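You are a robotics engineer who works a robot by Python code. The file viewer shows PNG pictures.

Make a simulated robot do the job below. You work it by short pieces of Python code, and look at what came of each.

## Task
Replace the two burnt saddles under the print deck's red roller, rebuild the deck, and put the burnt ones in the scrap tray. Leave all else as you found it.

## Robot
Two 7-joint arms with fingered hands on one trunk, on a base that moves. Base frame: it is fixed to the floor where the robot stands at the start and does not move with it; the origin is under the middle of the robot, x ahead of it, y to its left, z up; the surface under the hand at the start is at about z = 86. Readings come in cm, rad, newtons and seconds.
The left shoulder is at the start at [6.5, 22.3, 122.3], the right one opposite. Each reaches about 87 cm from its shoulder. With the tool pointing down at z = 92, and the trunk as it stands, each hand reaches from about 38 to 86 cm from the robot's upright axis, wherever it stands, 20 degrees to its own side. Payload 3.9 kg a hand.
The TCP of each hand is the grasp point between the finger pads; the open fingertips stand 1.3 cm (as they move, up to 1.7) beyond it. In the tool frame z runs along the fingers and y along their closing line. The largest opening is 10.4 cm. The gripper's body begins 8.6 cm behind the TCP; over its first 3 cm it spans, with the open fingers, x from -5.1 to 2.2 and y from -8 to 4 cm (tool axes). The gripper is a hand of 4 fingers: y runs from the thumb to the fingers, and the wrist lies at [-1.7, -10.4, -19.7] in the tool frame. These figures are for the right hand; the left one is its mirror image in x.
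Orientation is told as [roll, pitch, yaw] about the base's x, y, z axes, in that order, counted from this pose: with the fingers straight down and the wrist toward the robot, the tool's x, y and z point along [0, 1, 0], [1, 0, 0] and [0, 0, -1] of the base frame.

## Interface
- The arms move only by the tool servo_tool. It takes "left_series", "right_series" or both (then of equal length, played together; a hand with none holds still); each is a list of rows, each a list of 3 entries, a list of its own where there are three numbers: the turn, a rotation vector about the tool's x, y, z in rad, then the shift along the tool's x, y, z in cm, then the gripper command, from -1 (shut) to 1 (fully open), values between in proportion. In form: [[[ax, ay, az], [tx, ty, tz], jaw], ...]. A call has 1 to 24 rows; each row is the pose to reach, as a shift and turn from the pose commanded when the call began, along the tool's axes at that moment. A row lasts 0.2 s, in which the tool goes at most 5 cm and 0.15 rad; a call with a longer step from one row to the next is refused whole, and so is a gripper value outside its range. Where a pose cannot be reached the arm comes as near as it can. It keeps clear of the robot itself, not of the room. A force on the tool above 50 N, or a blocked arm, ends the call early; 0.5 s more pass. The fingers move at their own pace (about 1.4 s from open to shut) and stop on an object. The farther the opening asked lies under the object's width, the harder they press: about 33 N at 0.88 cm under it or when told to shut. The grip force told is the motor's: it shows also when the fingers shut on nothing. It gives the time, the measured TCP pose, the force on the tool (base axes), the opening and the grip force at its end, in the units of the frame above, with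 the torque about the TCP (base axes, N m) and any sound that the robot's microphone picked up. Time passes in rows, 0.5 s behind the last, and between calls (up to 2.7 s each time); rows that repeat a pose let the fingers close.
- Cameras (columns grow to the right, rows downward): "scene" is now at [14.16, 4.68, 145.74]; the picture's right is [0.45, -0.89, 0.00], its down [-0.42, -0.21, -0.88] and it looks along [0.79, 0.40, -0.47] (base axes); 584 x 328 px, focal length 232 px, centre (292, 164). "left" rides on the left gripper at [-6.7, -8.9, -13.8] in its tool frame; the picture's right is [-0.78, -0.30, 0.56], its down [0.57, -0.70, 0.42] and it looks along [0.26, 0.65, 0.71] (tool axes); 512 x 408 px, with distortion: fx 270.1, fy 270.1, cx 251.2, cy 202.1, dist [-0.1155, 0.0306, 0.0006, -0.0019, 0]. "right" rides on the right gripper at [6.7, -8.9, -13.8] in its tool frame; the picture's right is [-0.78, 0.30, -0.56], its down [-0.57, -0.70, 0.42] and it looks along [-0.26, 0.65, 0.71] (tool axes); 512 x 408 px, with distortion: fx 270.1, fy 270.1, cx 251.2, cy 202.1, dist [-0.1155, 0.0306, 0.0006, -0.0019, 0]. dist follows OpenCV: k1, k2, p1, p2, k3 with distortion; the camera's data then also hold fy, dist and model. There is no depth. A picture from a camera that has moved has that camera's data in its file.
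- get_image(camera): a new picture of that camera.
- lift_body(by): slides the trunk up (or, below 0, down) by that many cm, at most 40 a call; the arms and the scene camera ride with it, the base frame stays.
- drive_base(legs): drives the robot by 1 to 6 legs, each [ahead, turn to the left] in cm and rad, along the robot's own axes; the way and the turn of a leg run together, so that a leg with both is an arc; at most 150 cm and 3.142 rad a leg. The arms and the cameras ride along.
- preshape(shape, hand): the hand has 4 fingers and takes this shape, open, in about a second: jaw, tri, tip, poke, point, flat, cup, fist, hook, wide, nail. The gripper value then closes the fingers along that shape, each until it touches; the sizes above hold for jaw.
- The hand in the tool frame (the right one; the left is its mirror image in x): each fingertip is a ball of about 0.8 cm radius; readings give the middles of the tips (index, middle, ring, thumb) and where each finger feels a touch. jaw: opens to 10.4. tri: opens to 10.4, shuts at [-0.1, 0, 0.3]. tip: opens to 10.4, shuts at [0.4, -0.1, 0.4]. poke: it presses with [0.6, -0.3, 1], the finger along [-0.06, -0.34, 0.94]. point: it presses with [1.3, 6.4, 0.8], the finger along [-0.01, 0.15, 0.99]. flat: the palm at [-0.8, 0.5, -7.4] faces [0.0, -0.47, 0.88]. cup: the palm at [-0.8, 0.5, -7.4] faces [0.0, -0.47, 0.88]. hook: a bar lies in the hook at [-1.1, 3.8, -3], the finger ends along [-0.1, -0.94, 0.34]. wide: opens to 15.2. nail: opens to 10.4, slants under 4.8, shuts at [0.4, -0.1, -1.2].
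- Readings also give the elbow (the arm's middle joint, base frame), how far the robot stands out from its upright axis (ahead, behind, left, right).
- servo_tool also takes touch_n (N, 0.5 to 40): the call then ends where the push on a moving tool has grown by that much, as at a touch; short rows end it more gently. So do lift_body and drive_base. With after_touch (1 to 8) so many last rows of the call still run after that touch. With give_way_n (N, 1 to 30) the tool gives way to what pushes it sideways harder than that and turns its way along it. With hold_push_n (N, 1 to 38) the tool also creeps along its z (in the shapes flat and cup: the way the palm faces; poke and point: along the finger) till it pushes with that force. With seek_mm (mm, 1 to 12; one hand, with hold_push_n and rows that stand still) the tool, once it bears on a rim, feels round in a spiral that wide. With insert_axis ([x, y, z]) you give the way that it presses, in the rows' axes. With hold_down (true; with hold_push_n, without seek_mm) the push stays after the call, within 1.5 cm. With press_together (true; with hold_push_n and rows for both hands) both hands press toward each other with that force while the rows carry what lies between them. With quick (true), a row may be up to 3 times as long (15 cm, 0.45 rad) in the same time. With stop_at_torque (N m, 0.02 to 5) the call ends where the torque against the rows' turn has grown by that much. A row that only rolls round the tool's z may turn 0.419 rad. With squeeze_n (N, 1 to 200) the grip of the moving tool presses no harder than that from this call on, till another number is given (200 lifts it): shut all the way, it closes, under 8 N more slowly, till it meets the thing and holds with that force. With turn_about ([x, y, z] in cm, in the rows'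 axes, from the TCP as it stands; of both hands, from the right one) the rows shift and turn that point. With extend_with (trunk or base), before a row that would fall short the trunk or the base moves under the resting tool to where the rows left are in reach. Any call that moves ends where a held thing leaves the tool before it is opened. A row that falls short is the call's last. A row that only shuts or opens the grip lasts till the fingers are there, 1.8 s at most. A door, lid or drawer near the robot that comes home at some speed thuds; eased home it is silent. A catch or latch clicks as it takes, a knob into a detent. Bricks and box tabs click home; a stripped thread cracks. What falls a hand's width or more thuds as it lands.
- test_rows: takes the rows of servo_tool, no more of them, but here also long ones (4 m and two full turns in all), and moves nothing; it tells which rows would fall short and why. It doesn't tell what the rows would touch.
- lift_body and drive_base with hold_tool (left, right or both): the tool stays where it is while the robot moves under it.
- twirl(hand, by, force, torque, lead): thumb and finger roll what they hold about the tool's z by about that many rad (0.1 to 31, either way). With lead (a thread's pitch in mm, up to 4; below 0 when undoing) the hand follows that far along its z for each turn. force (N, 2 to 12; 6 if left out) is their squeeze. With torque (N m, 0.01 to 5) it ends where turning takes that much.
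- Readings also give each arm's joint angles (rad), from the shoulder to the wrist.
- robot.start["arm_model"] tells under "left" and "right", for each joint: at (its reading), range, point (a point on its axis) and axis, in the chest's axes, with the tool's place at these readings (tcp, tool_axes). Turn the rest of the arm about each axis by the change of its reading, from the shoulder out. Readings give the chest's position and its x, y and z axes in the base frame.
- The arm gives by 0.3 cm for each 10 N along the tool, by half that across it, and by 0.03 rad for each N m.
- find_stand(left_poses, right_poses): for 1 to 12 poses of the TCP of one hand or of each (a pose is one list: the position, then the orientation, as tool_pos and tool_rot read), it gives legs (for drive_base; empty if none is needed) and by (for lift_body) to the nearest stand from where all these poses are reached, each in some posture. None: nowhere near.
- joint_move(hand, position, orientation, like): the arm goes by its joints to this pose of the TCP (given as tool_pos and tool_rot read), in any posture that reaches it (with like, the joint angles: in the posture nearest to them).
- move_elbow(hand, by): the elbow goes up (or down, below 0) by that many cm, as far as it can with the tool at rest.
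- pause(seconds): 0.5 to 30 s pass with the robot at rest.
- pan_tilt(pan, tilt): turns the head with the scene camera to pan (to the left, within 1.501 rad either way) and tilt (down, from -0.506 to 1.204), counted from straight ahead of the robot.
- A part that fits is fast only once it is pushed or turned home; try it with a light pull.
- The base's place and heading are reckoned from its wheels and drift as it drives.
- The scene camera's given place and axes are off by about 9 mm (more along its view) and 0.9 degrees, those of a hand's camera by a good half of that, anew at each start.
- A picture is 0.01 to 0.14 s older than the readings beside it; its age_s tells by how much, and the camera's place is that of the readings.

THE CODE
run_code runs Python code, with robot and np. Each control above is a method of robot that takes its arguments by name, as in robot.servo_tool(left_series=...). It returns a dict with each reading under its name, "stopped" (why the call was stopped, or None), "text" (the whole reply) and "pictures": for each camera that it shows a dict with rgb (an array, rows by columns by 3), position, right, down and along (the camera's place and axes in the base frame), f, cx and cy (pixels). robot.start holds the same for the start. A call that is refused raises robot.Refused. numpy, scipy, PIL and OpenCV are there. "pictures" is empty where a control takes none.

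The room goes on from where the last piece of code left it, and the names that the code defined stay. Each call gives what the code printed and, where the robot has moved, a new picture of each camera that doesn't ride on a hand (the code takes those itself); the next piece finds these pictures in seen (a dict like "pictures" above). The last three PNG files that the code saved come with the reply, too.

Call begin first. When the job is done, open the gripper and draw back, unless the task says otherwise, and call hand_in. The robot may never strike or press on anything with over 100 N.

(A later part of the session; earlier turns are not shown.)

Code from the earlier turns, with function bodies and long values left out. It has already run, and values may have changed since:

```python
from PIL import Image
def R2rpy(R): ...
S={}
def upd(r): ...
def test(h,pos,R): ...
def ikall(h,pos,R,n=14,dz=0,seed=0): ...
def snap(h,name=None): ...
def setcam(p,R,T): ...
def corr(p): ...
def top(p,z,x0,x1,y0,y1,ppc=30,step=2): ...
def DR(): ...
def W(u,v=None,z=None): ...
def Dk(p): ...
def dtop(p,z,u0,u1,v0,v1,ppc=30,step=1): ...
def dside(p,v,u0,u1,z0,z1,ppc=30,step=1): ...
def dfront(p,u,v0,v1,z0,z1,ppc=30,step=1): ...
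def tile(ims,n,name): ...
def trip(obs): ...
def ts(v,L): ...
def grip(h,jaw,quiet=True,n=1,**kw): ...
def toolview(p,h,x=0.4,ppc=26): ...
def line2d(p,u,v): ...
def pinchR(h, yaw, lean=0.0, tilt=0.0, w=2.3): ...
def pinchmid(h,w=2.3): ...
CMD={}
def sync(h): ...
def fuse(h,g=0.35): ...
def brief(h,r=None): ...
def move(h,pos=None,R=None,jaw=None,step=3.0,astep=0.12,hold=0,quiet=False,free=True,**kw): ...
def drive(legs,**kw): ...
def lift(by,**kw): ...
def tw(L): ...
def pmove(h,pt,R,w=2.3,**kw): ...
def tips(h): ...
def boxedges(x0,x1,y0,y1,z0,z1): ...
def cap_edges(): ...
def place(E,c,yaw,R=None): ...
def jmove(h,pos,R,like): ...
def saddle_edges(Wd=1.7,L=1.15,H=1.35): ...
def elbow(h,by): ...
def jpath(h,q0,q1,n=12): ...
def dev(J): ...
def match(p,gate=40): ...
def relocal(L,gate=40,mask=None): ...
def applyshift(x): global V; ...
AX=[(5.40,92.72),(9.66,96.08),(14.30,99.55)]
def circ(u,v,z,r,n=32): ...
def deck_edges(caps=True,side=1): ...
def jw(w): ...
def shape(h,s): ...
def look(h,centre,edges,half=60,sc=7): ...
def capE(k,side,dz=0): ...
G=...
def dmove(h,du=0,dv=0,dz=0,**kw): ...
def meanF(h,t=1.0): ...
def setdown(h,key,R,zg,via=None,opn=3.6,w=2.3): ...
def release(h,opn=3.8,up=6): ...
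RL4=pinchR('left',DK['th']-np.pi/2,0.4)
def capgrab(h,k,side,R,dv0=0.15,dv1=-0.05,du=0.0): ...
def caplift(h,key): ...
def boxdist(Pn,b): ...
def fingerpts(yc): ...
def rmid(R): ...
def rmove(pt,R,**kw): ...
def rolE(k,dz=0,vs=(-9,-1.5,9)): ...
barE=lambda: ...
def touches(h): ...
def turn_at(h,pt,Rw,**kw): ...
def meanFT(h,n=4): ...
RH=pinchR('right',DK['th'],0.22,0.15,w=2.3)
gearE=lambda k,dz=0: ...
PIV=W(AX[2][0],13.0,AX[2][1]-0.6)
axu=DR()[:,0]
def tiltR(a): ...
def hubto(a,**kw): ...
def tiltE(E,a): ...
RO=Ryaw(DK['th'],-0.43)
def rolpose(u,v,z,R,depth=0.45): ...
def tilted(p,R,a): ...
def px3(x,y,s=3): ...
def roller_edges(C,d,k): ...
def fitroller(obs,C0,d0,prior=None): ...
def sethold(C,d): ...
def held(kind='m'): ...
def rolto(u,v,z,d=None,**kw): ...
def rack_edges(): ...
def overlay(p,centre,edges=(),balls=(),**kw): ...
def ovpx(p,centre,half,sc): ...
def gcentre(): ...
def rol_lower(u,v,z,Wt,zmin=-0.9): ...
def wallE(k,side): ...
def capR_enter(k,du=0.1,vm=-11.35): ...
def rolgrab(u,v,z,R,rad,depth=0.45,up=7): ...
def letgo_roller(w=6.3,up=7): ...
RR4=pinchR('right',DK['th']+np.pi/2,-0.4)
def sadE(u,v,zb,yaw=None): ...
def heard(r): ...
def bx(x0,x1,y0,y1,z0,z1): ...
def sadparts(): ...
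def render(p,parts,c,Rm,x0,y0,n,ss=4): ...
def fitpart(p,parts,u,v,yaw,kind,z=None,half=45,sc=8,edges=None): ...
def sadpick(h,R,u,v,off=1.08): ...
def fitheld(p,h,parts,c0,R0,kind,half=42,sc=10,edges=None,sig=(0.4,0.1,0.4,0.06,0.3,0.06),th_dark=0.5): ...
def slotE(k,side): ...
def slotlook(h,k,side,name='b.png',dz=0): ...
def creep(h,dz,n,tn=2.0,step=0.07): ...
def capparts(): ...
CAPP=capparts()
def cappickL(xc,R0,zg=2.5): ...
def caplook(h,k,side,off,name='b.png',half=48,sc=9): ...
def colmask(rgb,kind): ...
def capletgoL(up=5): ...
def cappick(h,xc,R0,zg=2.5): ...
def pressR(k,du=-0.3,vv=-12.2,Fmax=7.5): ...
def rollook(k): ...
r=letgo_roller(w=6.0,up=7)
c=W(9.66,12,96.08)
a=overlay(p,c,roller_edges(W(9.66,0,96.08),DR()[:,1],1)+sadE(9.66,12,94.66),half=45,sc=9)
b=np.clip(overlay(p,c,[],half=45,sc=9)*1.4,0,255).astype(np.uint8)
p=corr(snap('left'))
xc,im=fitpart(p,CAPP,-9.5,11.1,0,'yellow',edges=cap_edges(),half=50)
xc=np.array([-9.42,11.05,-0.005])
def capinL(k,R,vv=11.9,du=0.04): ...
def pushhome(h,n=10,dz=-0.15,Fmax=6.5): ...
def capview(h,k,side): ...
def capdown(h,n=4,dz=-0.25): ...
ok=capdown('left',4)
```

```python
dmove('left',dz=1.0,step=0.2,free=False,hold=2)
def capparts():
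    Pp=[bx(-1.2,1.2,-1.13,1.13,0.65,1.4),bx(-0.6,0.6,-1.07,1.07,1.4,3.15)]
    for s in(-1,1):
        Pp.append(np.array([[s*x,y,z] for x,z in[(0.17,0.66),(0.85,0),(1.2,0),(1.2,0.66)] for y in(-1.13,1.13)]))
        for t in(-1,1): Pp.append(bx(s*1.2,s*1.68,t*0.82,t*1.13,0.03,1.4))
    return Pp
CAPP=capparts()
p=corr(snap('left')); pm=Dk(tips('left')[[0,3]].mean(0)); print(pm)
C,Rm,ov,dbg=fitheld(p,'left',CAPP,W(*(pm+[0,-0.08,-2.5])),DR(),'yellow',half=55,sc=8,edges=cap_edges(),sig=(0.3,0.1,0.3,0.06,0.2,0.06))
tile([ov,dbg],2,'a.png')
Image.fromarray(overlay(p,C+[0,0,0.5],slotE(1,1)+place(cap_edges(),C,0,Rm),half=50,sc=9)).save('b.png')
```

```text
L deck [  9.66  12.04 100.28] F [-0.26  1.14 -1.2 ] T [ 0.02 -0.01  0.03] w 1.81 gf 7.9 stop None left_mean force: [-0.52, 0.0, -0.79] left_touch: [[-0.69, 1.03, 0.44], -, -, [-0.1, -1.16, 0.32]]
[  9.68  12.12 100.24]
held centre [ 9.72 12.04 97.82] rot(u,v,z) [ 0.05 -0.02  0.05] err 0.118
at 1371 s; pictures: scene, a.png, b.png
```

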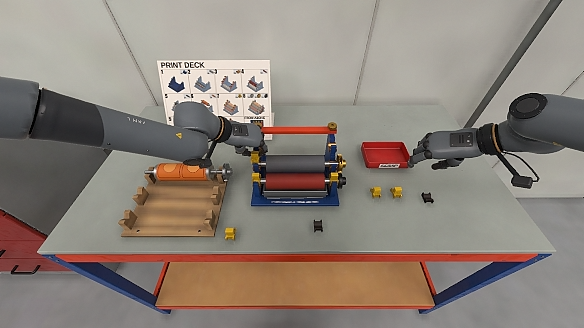

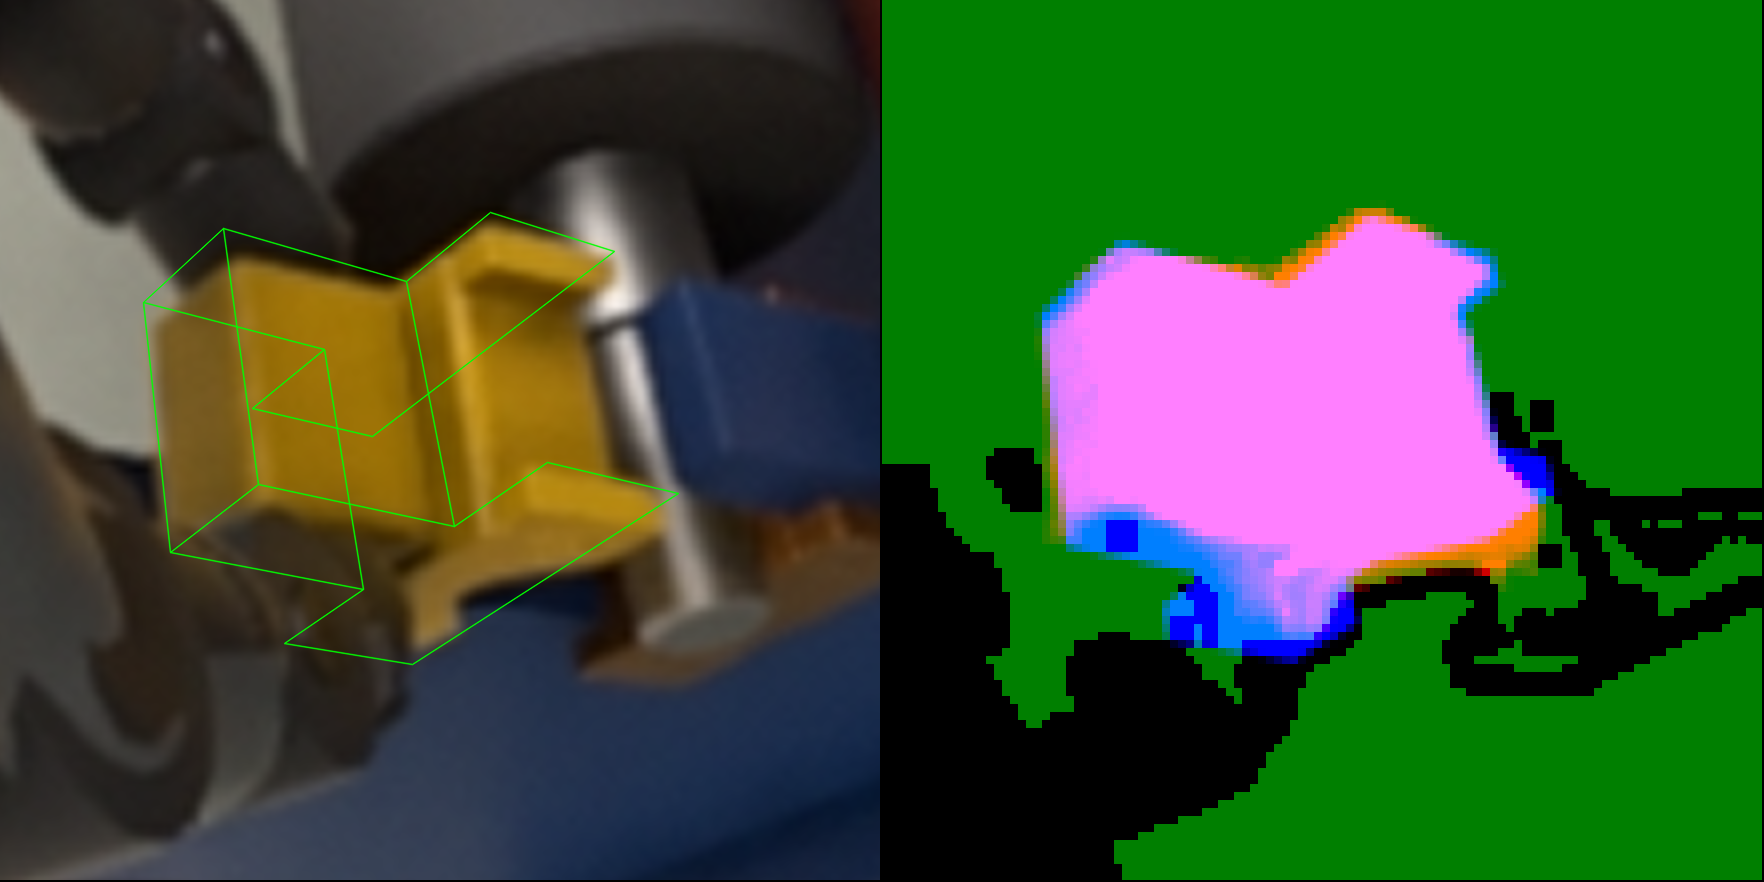

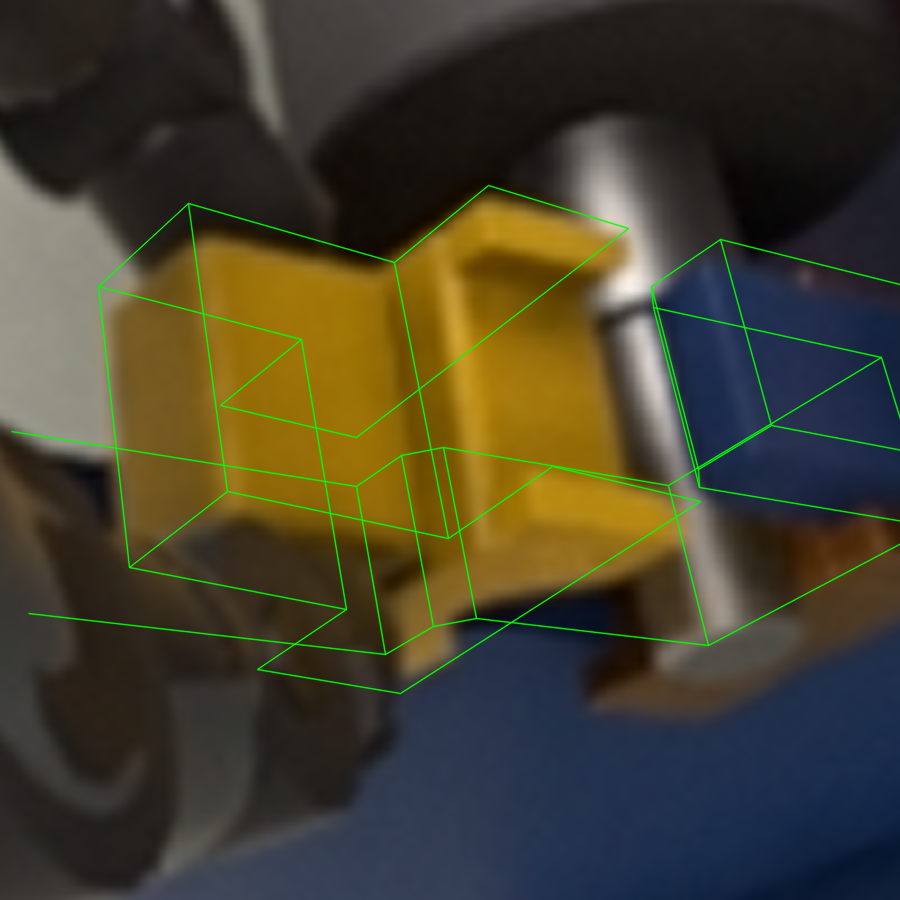

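```python
dmove('left',du=0.2,dv=-0.13,step=0.1,free=False,quiet=True)
ok=capdown('left',6,-0.2); print(ok)
if ok: print(pushhome('left',10))
capview('left',1,1)
```

```text
[  9.9   11.91 100.35] F [ 0.24  0.26 -0.17] w 1.81 7.8  []
[  9.9   11.91 100.15] F [-0.19  0.06 -0.32] w 1.81 8.2  []
[ 9.9  11.91 99.95] F [ 0.24 -0.   -0.36] w 1.81 8.4  []
[ 9.9  11.91 99.75] F [-0.31 -0.02  0.84] w 1.8 7.8  []
[ 9.9  11.91 99.55] F [ 0.01 -0.24  1.39] w 1.82 8.4  []
[ 9.9  11.91 99.35] F [-0.1  -0.05 -0.06] w 1.68 7.9  []
True
[ 9.9  11.91 99.2 ] [-0.7  -0.29  0.55] []
[ 9.9  11.91 99.05] [0.11 0.45 0.74] []
[ 9.9  11.91 98.9 ] [-0.6   0.13  0.57] []
[ 9.9  11.91 98.75] [-0.25  0.37  0.35] []
[ 9.9  11.91 98.6 ] [-0.41  1.3   0.5 ] []
[ 9.9  11.91 98.45] [-0.46  0.82  0.75] []
[ 9.9  11.91 98.3 ] [-0.65  0.94  2.06] []
[ 9.9  11.91 98.15] [-0.49  1.4   4.66] ['heard: snap']
True
at 1395 s; pictures: scene, b.png
```

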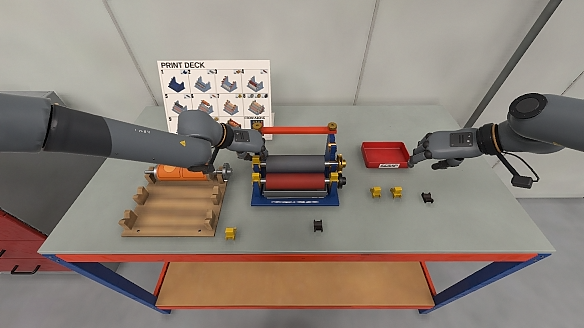

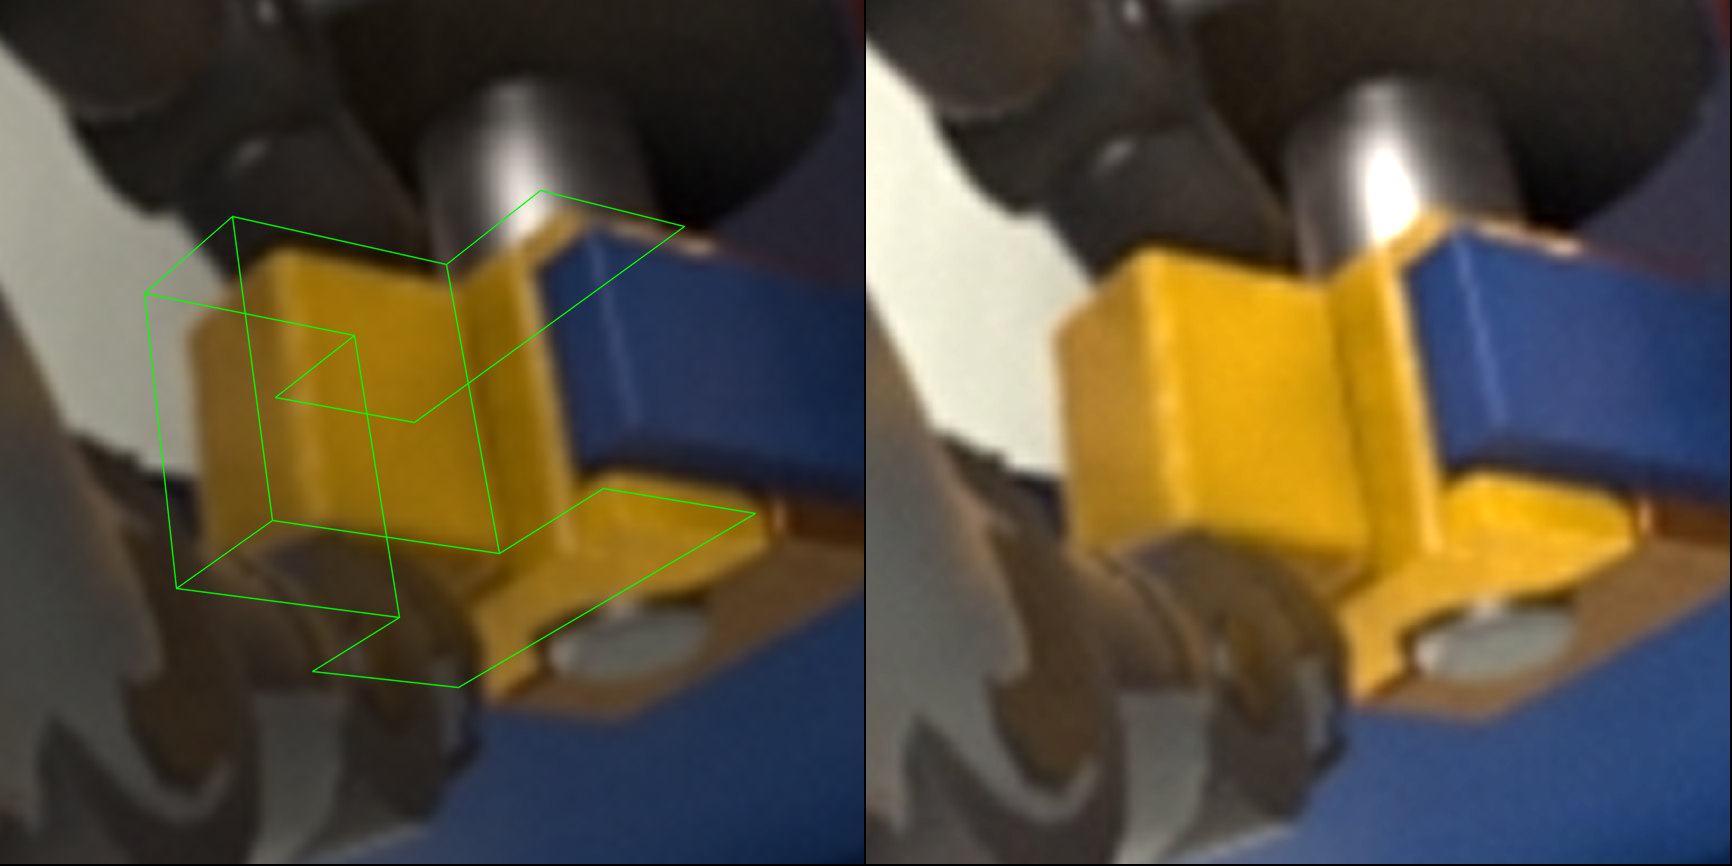

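```python
capletgoL()
pmove('left',W(-2,24,106),RL4,step=2.5,quiet=True)
def capmeasure(h,u,v,R):
    xs=[];ims=[]
    for q in [(u+3.5,v,95.5),(u+2,v,94.3),(u,v,93.3)]:
        pmove(h,W(*q),R,step=1.5,touch_n=4,hold=1,quiet=True)
        p=corr(snap(h)); x,im=fitpart(p,CAPP,u,v,0,'yellow',edges=cap_edges(),half=50,sc=5); xs.append(x); ims.append(im)
    tile(ims,3,'a.png'); return np.mean(xs,0)
sync('right'); pmove('right',W(6,-26.6,100),RR4,step=2.5,jaw=jw(2.9),quiet=True)
xc=capmeasure('right',5,-26.6,RR4); print(xc)
```

```text
L deck [  9.7   12.01 103.68] F [ 0.99 -0.13 -0.4 ] T [-0.01 -0.04 -0.01] w 2.59 gf 0.0 stop None
fit [  4.96 -26.63   0.04] err 0.017
fit [  4.92 -26.65   0.05] err 0.016
fit [  4.92 -26.63   0.04] err 0.019
[  4.93 -26.64   0.05]
at 1411 s; pictures: scene, a.png
```

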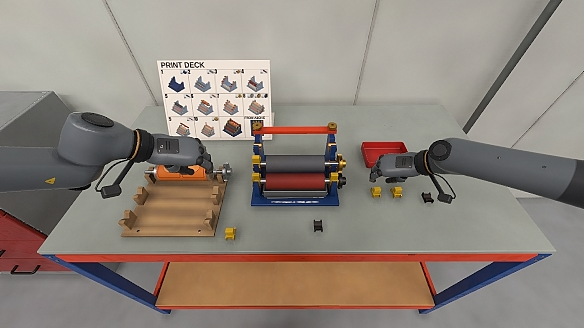

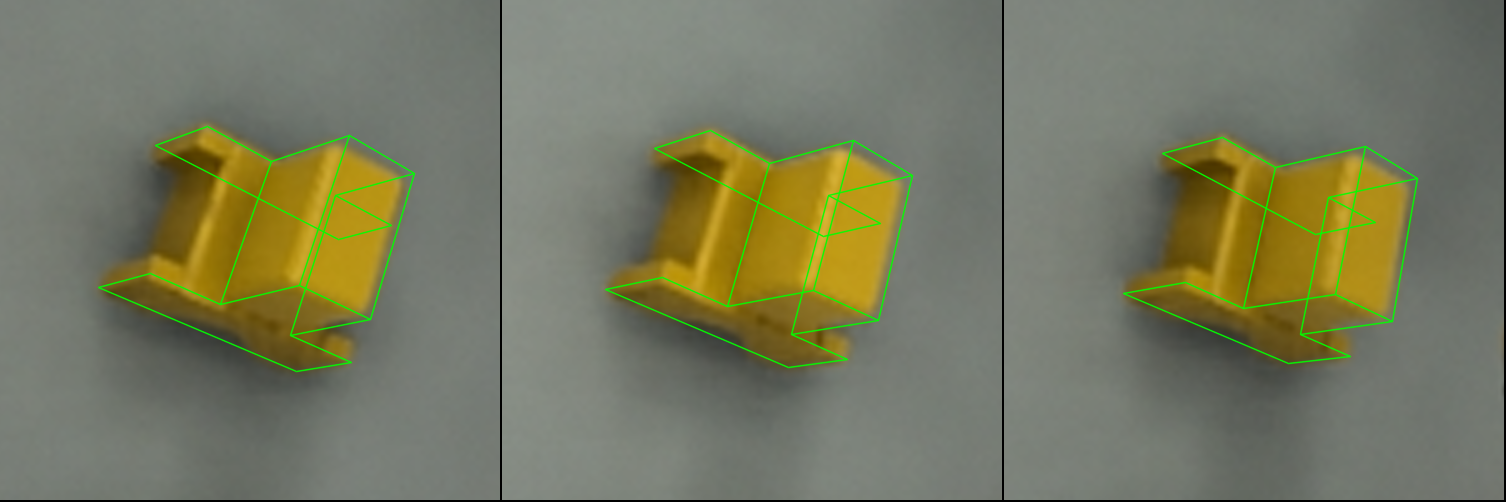

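```python
def ymid(h,n=3):
    ys=[]
    for i in range(n):
        upd(robot.pause(seconds=0.5)); t=[x for x in eval([l for l in S['text'].split('\n') if l.startswith(h+'_touch')][0].split(':',1)[1].replace('-,','None,').replace('-]','None]')) if x]
        ys.append((t[0][1]+t[-1][1])/2)
    return np.mean(ys)
if cappick('right',xc,RR4,2.85) and S['right_grip_width']>1.4:
    dmove('right',dz=13,step=1.5,quiet=True)
    pmove('right',W(8.2,-11.95,103.2),RR4,step=1.5,quiet=True)
    ym=ymid('right'); print('ymid',ym)
    vv=-11.94-(ym+0.08)
    pmove('right',W(9.73,vv,100.65),RR4,step=0.5,touch_n=3,hold=2)
    ok=capdown('right',4,-0.2); print(ok)
capview('right',1,-1); print(Dk(tips('right'))[[0,3]],touches('right'))
```

```text
R deck [  4.82 -26.77  88.7 ] F [-1.07  1.14 -0.2 ] T [-0.01  0.02  0.  ] w 2.54 gf 0.1 stop None
R deck [  4.99 -26.63  88.78] F [-0.87  0.31 -0.6 ] T [ 0.01 -0.03  0.01] w 1.44 gf 8.1 stop None right_mean force: [0.22, -0.26, 0.13] right_touch: [[0.68, 1.02, 0.51], -, -, [0.15, -1.12, 0.3]]
[[  4.93 -25.1   88.63]
 [  5.16 -28.38  88.84]] [[5.01, -25.58, 88.62], None, None, [5.07, -27.78, 88.83]]
R deck [  4.93 -26.62  89.59] F [-0.68 -0.62 -0.5 ] T [ 0.01 -0.02  0.02] w 1.44 gf 8.5 stop None right_mean force: [0.38, 0.07, 0.3] right_touch: [[0.75, 0.98, 0.48], -, -, [0.06, -1.17, 0.34]]
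ymid -0.10166666666666668
R deck [  9.83 -11.89 100.6 ] F [ 0.47 -0.26 -0.2 ] T [ 0.02 -0.02 -0.01] w 1.64 gf 7.1 stop None right_mean force: [-0.03, 0.03, -0.52] right_touch: [[0.71, 0.93, 0.4], -, -, [0.18, -1.15, 0.35]]
[  9.77 -11.91 100.43] F [ 0.18 -0.33  0.05] w 1.63 8.2  []
[  9.77 -11.91 100.23] F [-0.24  0.    0.05] w 1.64 8.0  []
[  9.77 -11.91 100.03] F [ 0.22 -0.01 -0.26] w 1.64 8.4  []
[  9.77 -11.91  99.83] F [-0.67  0.04  0.71] w 1.47 8.1  []
True
[[  9.72 -10.22  99.54]
 [  9.83 -13.76  99.87]] [[9.7, -10.83, 99.61], None, None, [9.78, -13.04, 99.86]]
at 1432 s; pictures: scene, b.png
```

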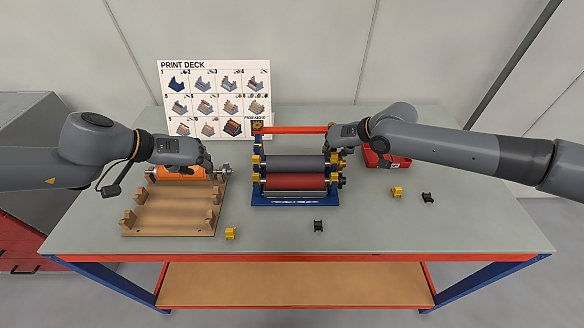

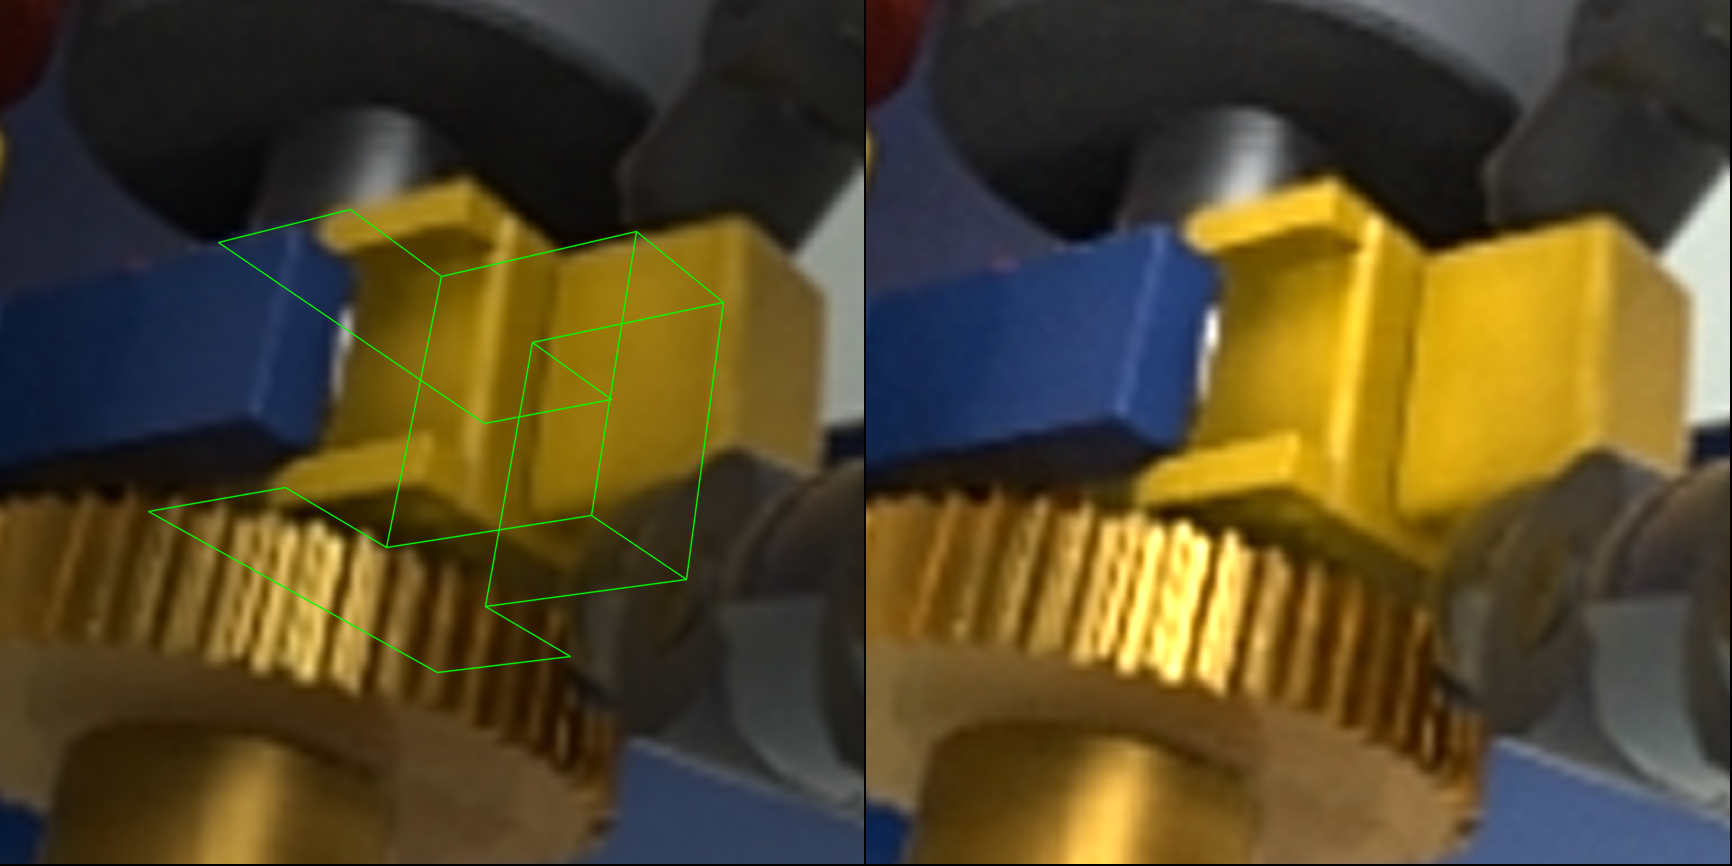

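```python
for i in range(4):
    ok=creep('right',-0.1,1,tn=3,step=0.05); F=np.array(S['right_mean force'])@DR(); t=touches('right'); print(t)
    if not ok or F[2]>1.6: break
capview('right',1,-1)
```

```text
[  9.77 -11.91  99.73] F [-0.74 -0.22  0.19] w 1.47 7.9  []
[[9.83, -10.73, 99.46], None, None, [9.81, -13.08, 99.68]]
[  9.77 -11.91  99.63] F [-0.46 -0.51  0.19] w 1.47 7.7  []
[[9.83, -10.76, 99.55], None, None, [9.88, -13.03, 99.71]]
[  9.77 -11.91  99.53] F [-0.06 -0.69  2.45] w 1.47 8.0  []
[[9.63, -10.85, 99.47], None, None, [9.59, -13.33, 99.51]]
at 1436 s; pictures: scene, b.png
```

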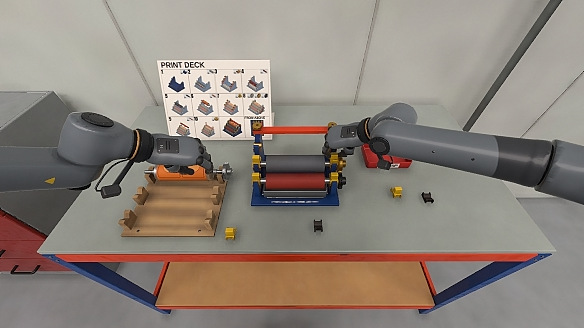

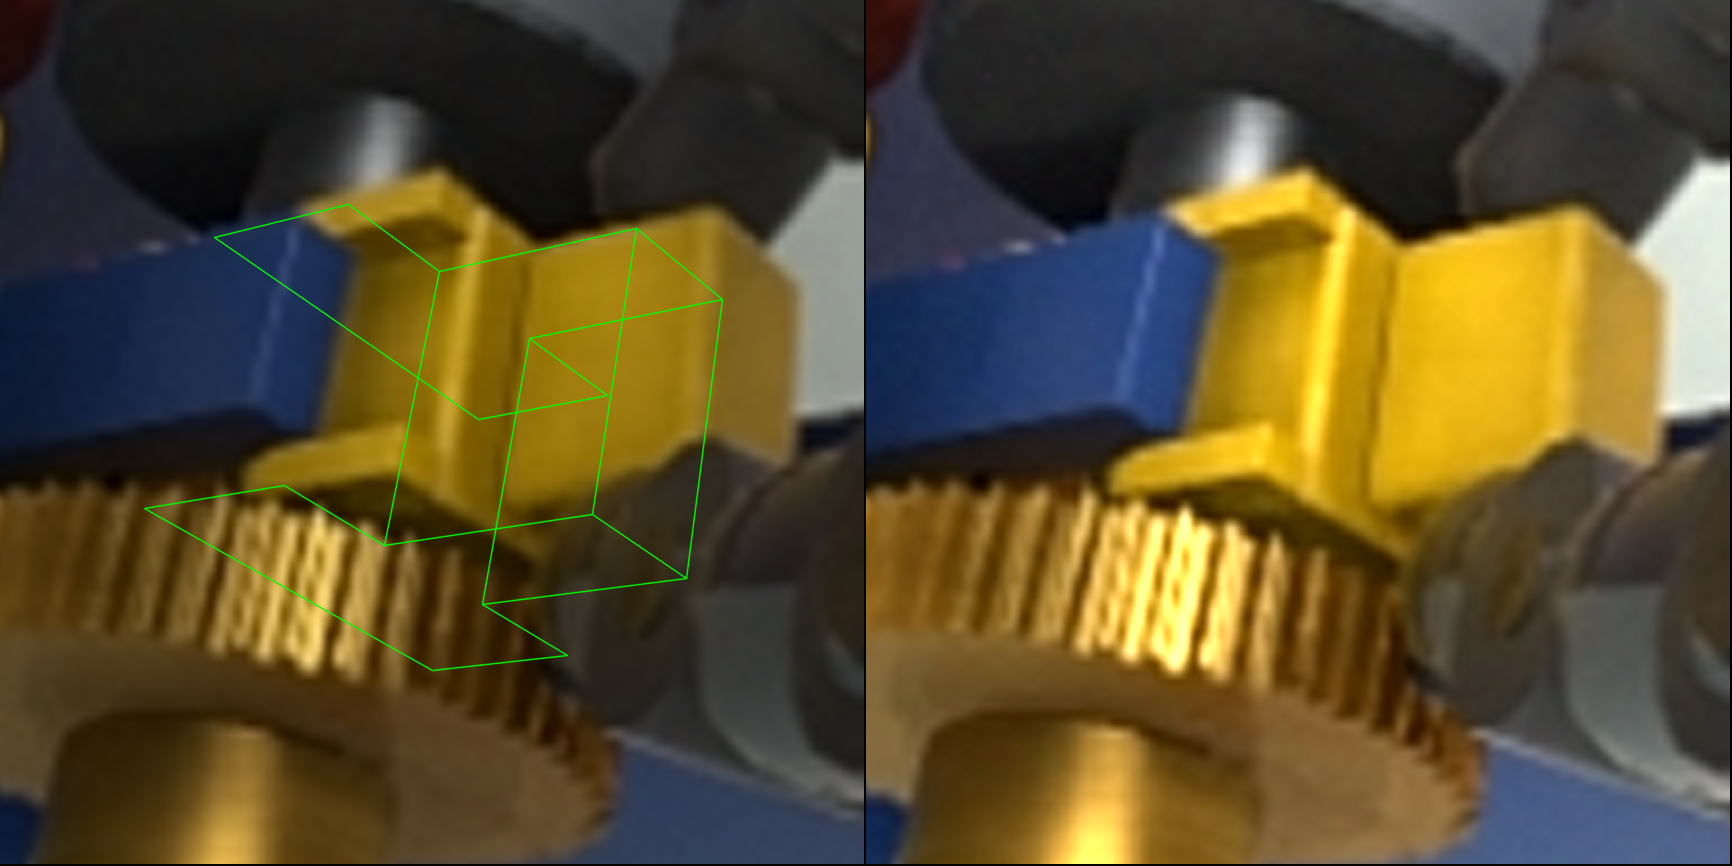

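```python
def capdropR():
    dmove('right',dz=0.1,step=0.1,free=False,quiet=True,hold=1)
    r=grip('right',jw(2.6),n=4); print(heard(r),touches('right'))
    dmove('right',dv=-0.12,dz=0.3,step=0.15,free=False,quiet=True); sync('right')
    r=dmove('right',dz=1.8,step=0.5,touch_n=3)
capdropR(); capview('right',1,-1)
```

```text
[] [None, None, None, [9.41, -14.43, 98.56]]
R deck [  9.68 -12.19 101.75] F [-0.2   0.83  0.3 ] T [0.01 0.02 0.02] w 2.8 gf 0.0 stop None
at 1441 s; pictures: scene, b.png
```

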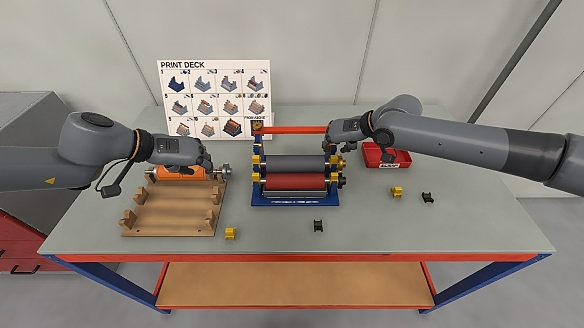

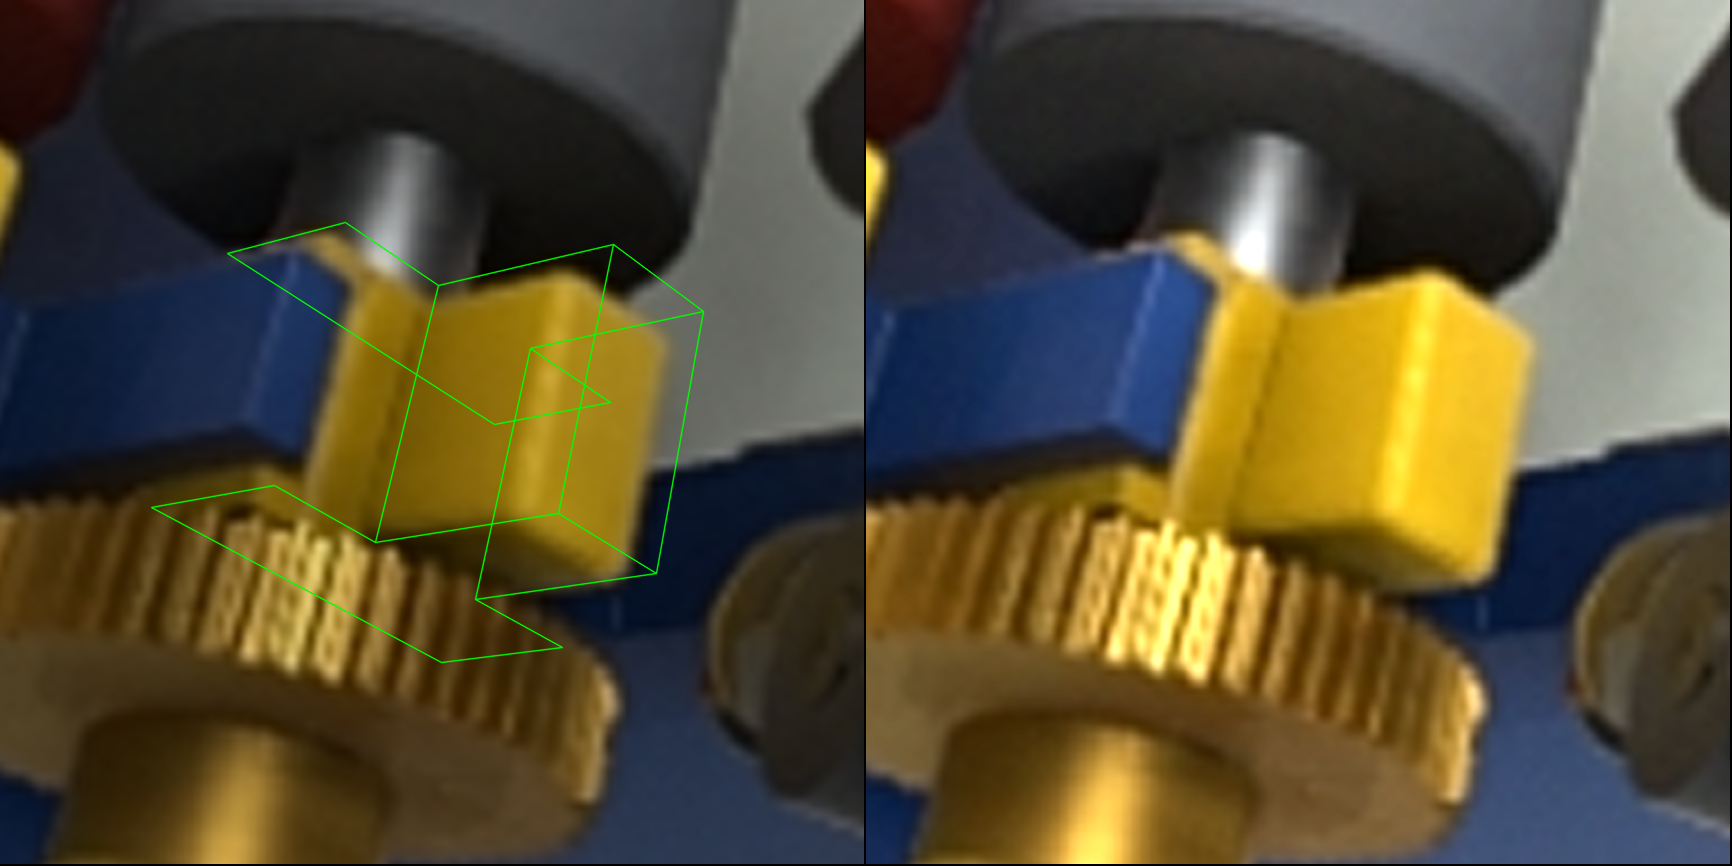

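```python
got=pressR(1,du=-0.05); print(got)
dmove('right',dz=3,step=0.8,quiet=True); dmove('right',du=-6,dv=-16,dz=3,step=3,quiet=True)
print('PIV',Dk(PIV),'axu',axu)
for k in [('rol',2),'hub0','hub1',('rack',2)]:
    print(k,Dk(G[k][0]),R2rpy(G[k][1]))
print('RO',R2rpy(RO),'RH',R2rpy(RH))
print('hub0 pinch',Dk(G['hub0'][0]+G['hub0'][1]@pinchmid('right',2.3)),'hub1',Dk(G['hub1'][0]+G['hub1'][1]@pinchmid('right',2.3)))
for s in (-1,-2,-2.4):
    for a in (0.17,0.19):
        pp,RR_=tilted(rolpose(14.3,s,99.55,RO,0.5),RO,a); print(s,a,Dk(pp),R2rpy(RR_))
```

```text
[[  9.62 -12.16 101.6 ]
 [  9.05 -18.18 101.57]]
[[  9.66 -12.19 100.11]
 [  9.18 -18.24  99.99]] [[9.61, -11.86, 99.03], None, None, None] ['heard: snap'] stopped in row 19 (right hand)
True
PIV [14.3  13.   98.95] axu [0.99 0.13 0.  ]
('rol', 2) [ 14.38  -1.21 102.22] [-0.21 -0.42  0.21]
hub0 [ 14.38 -15.82  99.47] [ 0.18  0.2  -0.09]
hub1 [ 14.38 -15.18 105.05] [-0.01  0.15 -0.13]
('rack', 2) [10.9  35.48 90.85] [-0.08 -0.43  0.12]
RO [ 0.   -0.43  0.13] RH [ 0.18  0.2  -0.1 ]
hub0 pinch [ 14.44 -15.32  99.22] hub1 [ 14.44 -14.73 104.71]
-1 0.17 [ 14.36  -0.72 101.78] [-0.19 -0.42  0.2 ]
-1 0.19 [ 14.36  -0.66 102.05] [-0.21 -0.42  0.21]
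-2 0.17 [ 14.36  -1.71 101.94] [-0.19 -0.42  0.2 ]
-2 0.19 [ 14.36  -1.64 102.24] [-0.21 -0.42  0.21]
-2.4 0.17 [ 14.36  -2.1  102.01] [-0.19 -0.42  0.2 ]
-2.4 0.19 [ 14.36  -2.04 102.31] [-0.21 -0.42  0.21]
at 1452 s; pictures: scene
```

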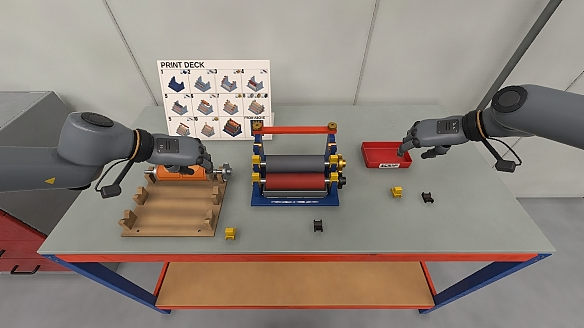

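```python
pg=rolpose(10.9,34.6,90.65,RO,0.6)
sync('left'); print(S['left_joint angles'])
t=test('left',pg+[0,0,12],RO); print(t)
for q,m,e in ikall('left',pg,RO): print(q.round(2),round(m,2),e.round(1))
pp,RT=tilted(rolpose(14.3,-2.4,99.55,RO,0.6),RO,0.19)
for q,m,e in ikall('left',pp,RT): print('deck',q.round(2),round(m,2),e.round(1))
```

```text
[2.007, 1.655, -2.578, 2.087, -0.127, 0.276, 0.972]
every row is in reach
left fingertips at the last pose, as now bent (base frame): [[68.1, 89.8, 102.8], [63.6, 91.2, 106.4], [62.8, 93.0, 107.0], [64.2, 90.2, 101.2]]
[ 0.21  0.99 -0.71  1.56 -0.3  -0.4   1.45] 0.95 [ 15.5  96.  113.6]
[ 0.04  0.51 -0.22  1.63  0.1  -0.53  0.46] 0.89 [ 13.6  86.2 104.6]
[ 0.11  0.08  0.44  1.49 -2.5   0.67  2.43] 0.36 [ 16.5  76.5 101.8]
[ 1.55 -0.24  2.32  1.6  -0.1  -1.04 -1.87] 0.16 [ 40.4  63.9 125.6]
[ 0.23  1.02 -0.44  1.54 -2.73  0.4  -2.43] 0.13 [ 16.2  96.8 115. ]
[ 1.51  1.11 -2.26  1.68  2.86  0.69 -0.65] 0.0 [ 32.   94.  134.6]
deck [ 1.33  0.65 -1.73  1.64  0.13 -1.04  2.12] 0.84 [ 39.   84.6 127. ]
deck [ 0.75  0.42 -1.04  1.57 -0.16 -1.09  1.49] 0.82 [ 32.4  81.8 111.6]
deck [ 0.6   0.25 -0.84  1.54 -0.27 -1.06  1.28] 0.65 [ 29.7  78.  107.8]
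deck [ 1.74  0.54 -1.9   1.51 -2.61  0.91 -1.01] 0.25 [ 41.1  78.4 137.4]
at 1452 s; pictures: scene
```

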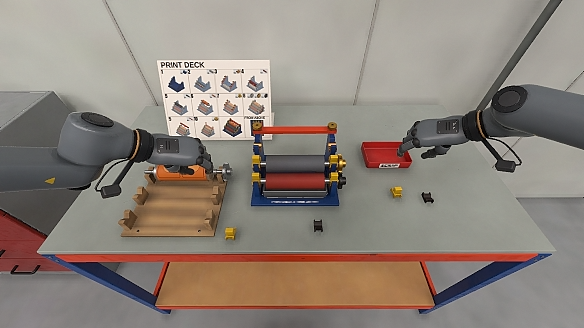

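```python
jmove('left',pg+[0,0,13],RO,[0.6,1.2,-1.2,1.6,0,-0.4,1.5])
shape('left','jaw'); sync('left'); grip('left',jw(6.5),n=5,squeeze_n=200)
move('left',pg-RO[:,2]*6,RO,step=2,touch_n=3,hold=1)
pl=corr(snap('left'))
c=W(10.9,26,90.65)
Image.fromarray(overlay(pl,c,roller_edges(W(10.9,37,90.65),DR()[:,1],2)+rack_edges(),half=90,sc=5)).save('l.png'); pxf=ovpx(pl,c,90,5)
print(S['left_joint angles'],S['left_elbow'])
```

```text
L deck [ 11.08  34.28 103.2 ] F [0.42 0.15 0.2 ] T [ 0.01 -0.02  0.  ] w 2.59 gf 0.1 stop None
[0.429, 1.407, -0.885, 1.888, 0.019, -0.539, 1.532] [16.17, 100.68, 125.82]
L deck [ 8.79 34.13 95.43] F [-0.38  0.15  0.5 ] T [0.01 0.01 0.02] w 6.56 gf 0.0 stop None
[0.229, 1.246, -0.803, 1.777, -0.264, -0.476, 1.62] [14.25, 99.24, 120.55]
at 1462 s; pictures: scene, l.png
```

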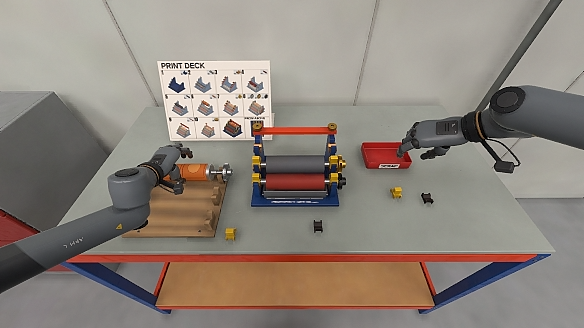

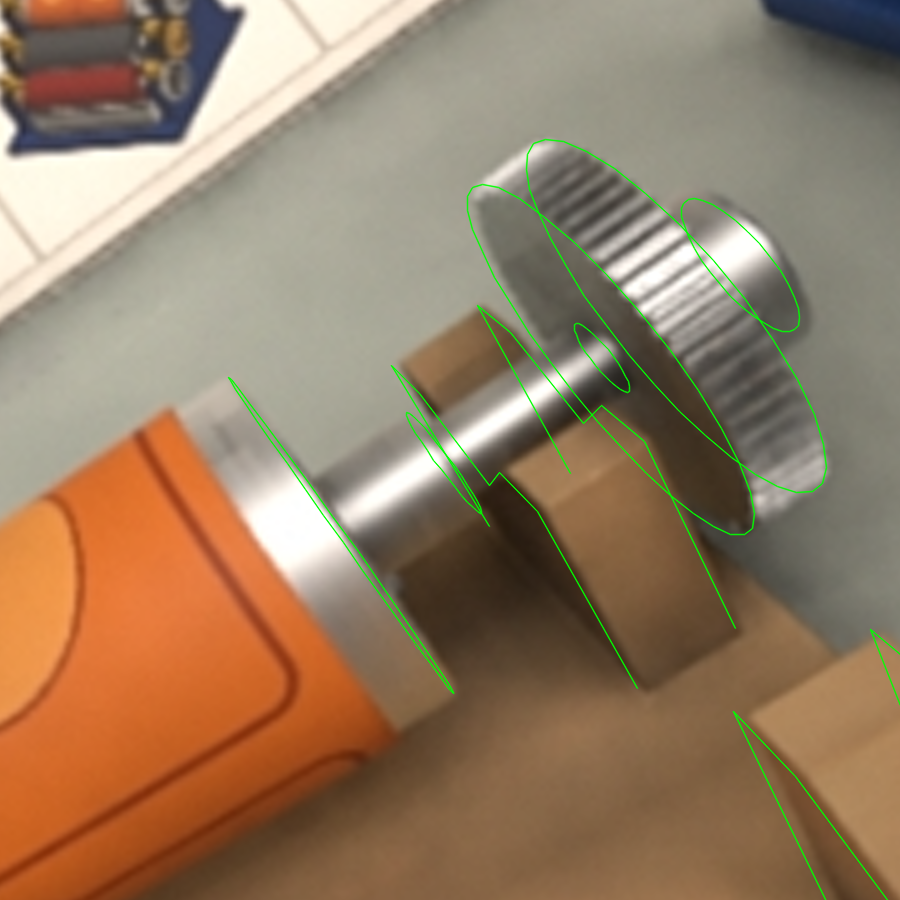

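```python
pg=rolpose(10.9,34.6,90.65,RO,0.62)
move('left',pg-RO[:,2]*3,RO,step=1,touch_n=3,hold=1,quiet=True)
r=move('left',pg,RO,step=0.3,touch_n=3,hold=1); print(Dk(tips('left')),touches('left'))
if not r['stopped']:
    grip('left',-1,n=6,squeeze_n=200); print(meanFT('left',1),touches('left'),S['left_grip_force'])
    sethold(W(10.9,37,90.65),DR()[:,1].copy())
    r=dmove('left',dz=1.3,step=0.2,touch_n=22,free=False,hold=2)
    F,T=meanFT('left',2); print(F,T,'offset',T[0]/F[2])
    pl=corr(snap('left')); C,d=held(); c=C-11*d
    Image.fromarray(overlay(pl,c,roller_edges(C,d,2),half=100,sc=5)).save('l.png'); pxf=ovpx(pl,c,100,5)
```

```text
L deck [11.19 34.06 90.17] F [ 0.17 -0.22  0.  ] T [-0.01  0.01  0.03] w 6.56 gf 0.1 stop None
[[14.89 33.51 91.79]
 [14.89 35.57 91.72]
 [14.74 37.83 92.05]
 [ 7.46 34.52 88.52]] None
(array([-0.34, -0.15, -0.18]), array([ 7.7, -3. , -6. ])) [[13.8, 33.56, 91.36], [13.75, 35.62, 91.27], [13.7, 37.69, 91.59], [8.46, 34.52, 89.13]] 32.7
L deck [11.09 34.08 91.25] F [  0.09  -0.11 -15.4 ] T [ 0.02 -0.05  0.02] w 4.34 gf 32.8 stop None left_mean force: [-0.09, 0.07, -14.33] left_touch: [[-0.98, 2.83, 0.37], [1.06, 2.79, 0.22], [3.23, 2.82, 0.06], [0.02, -2.98, 0.28]]
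[ -0.05   0.07 -14.4 ] [-4.5 -4.   0. ] offset 0.3125
at 1474 s; pictures: scene, l.png
```

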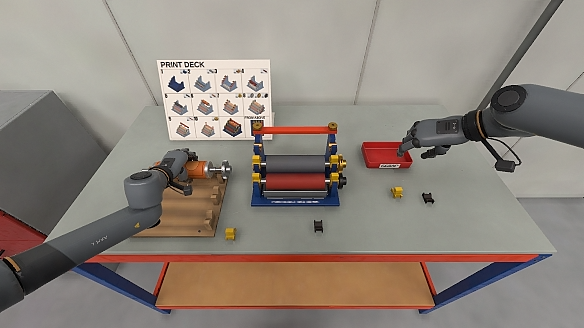

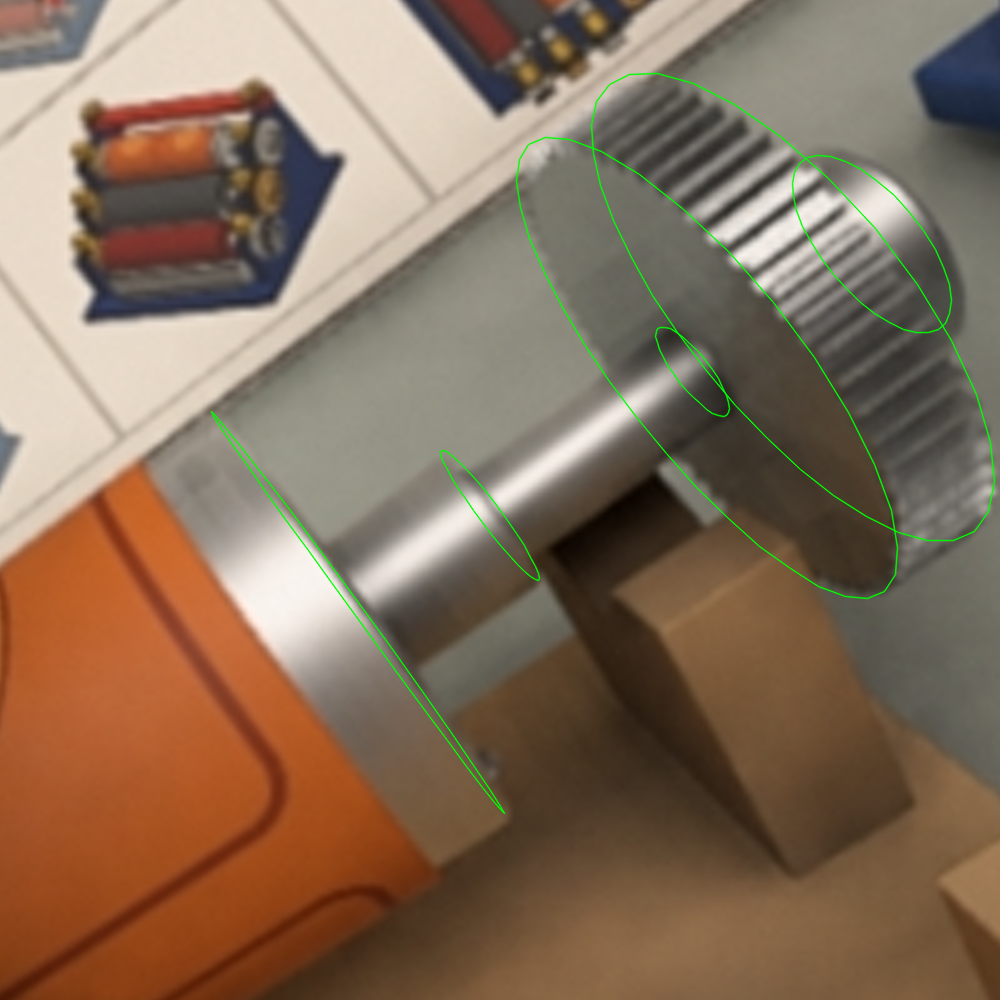

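```python
print(S['right_joint angles'])
for nm in ('hub0','hub1'):
    for q,m,e in ikall('right',*G[nm]): print(nm,q.round(2),round(m,2),e.round(1))
ph=G['hub1'][0]+DR()@np.array([-2,-9,4.])
sync('right'); print(test('right',ph,G['hub1'][1]))
```

```text
[0.846, 1.702, -1.007, 1.934, 2.248, -0.649, -1.349]
hub0 [ 1.02  0.97 -1.18  1.63  0.98 -1.06  1.28] 0.88 [ 42.6  13.  124.7]
hub0 [ 1.25  1.04 -1.49  1.65  1.1  -0.91  1.38] 0.87 [ 43.7  13.3 129.7]
hub0 [ 1.31  1.01 -1.47  1.27 -1.72  0.86 -2.21] 0.79 [ 44.5  14.5 130.9]
hub0 [ 0.78  0.78 -0.79  1.59  0.78 -1.27  1.1 ] 0.74 [ 40.7  15.1 117.4]
hub0 [ 1.89 -0.38  2.38  1.25 -1.4  -0.85 -0.35] 0.02 [ 39.8  49.6 133. ]
hub0 [ 1.96 -0.37  2.57  1.63  2.02  0.82  2.3 ] 0.0 [ 39.4  49.9 134.3]
hub1 [ 1.48  0.97 -1.51  1.31 -1.82  1.09 -2.13] 0.87 [ 45.5  16.7 134.6]
hub1 [ 1.59  1.   -1.76  1.69  1.2  -1.02  1.45] 0.8 [ 45.1  16.5 136.9]
hub1 [ 1.3   0.99 -1.38  1.67  1.04 -1.22  1.35] 0.79 [ 44.7  15.  130.6]
hub1 [ 2.1  -0.4   2.57  1.29 -1.81 -0.74 -0.14] 0.0 [ 37.4  51.4 137. ]
every row is in reach
right fingertips at the last pose, as now bent (base frame): [[77.5, 32.7, 108.2], [74.6, 31.1, 113.7], [74.2, 29.2, 114.5], [71.4, 32.5, 109.2]]
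at 1474 s; pictures: scene
```

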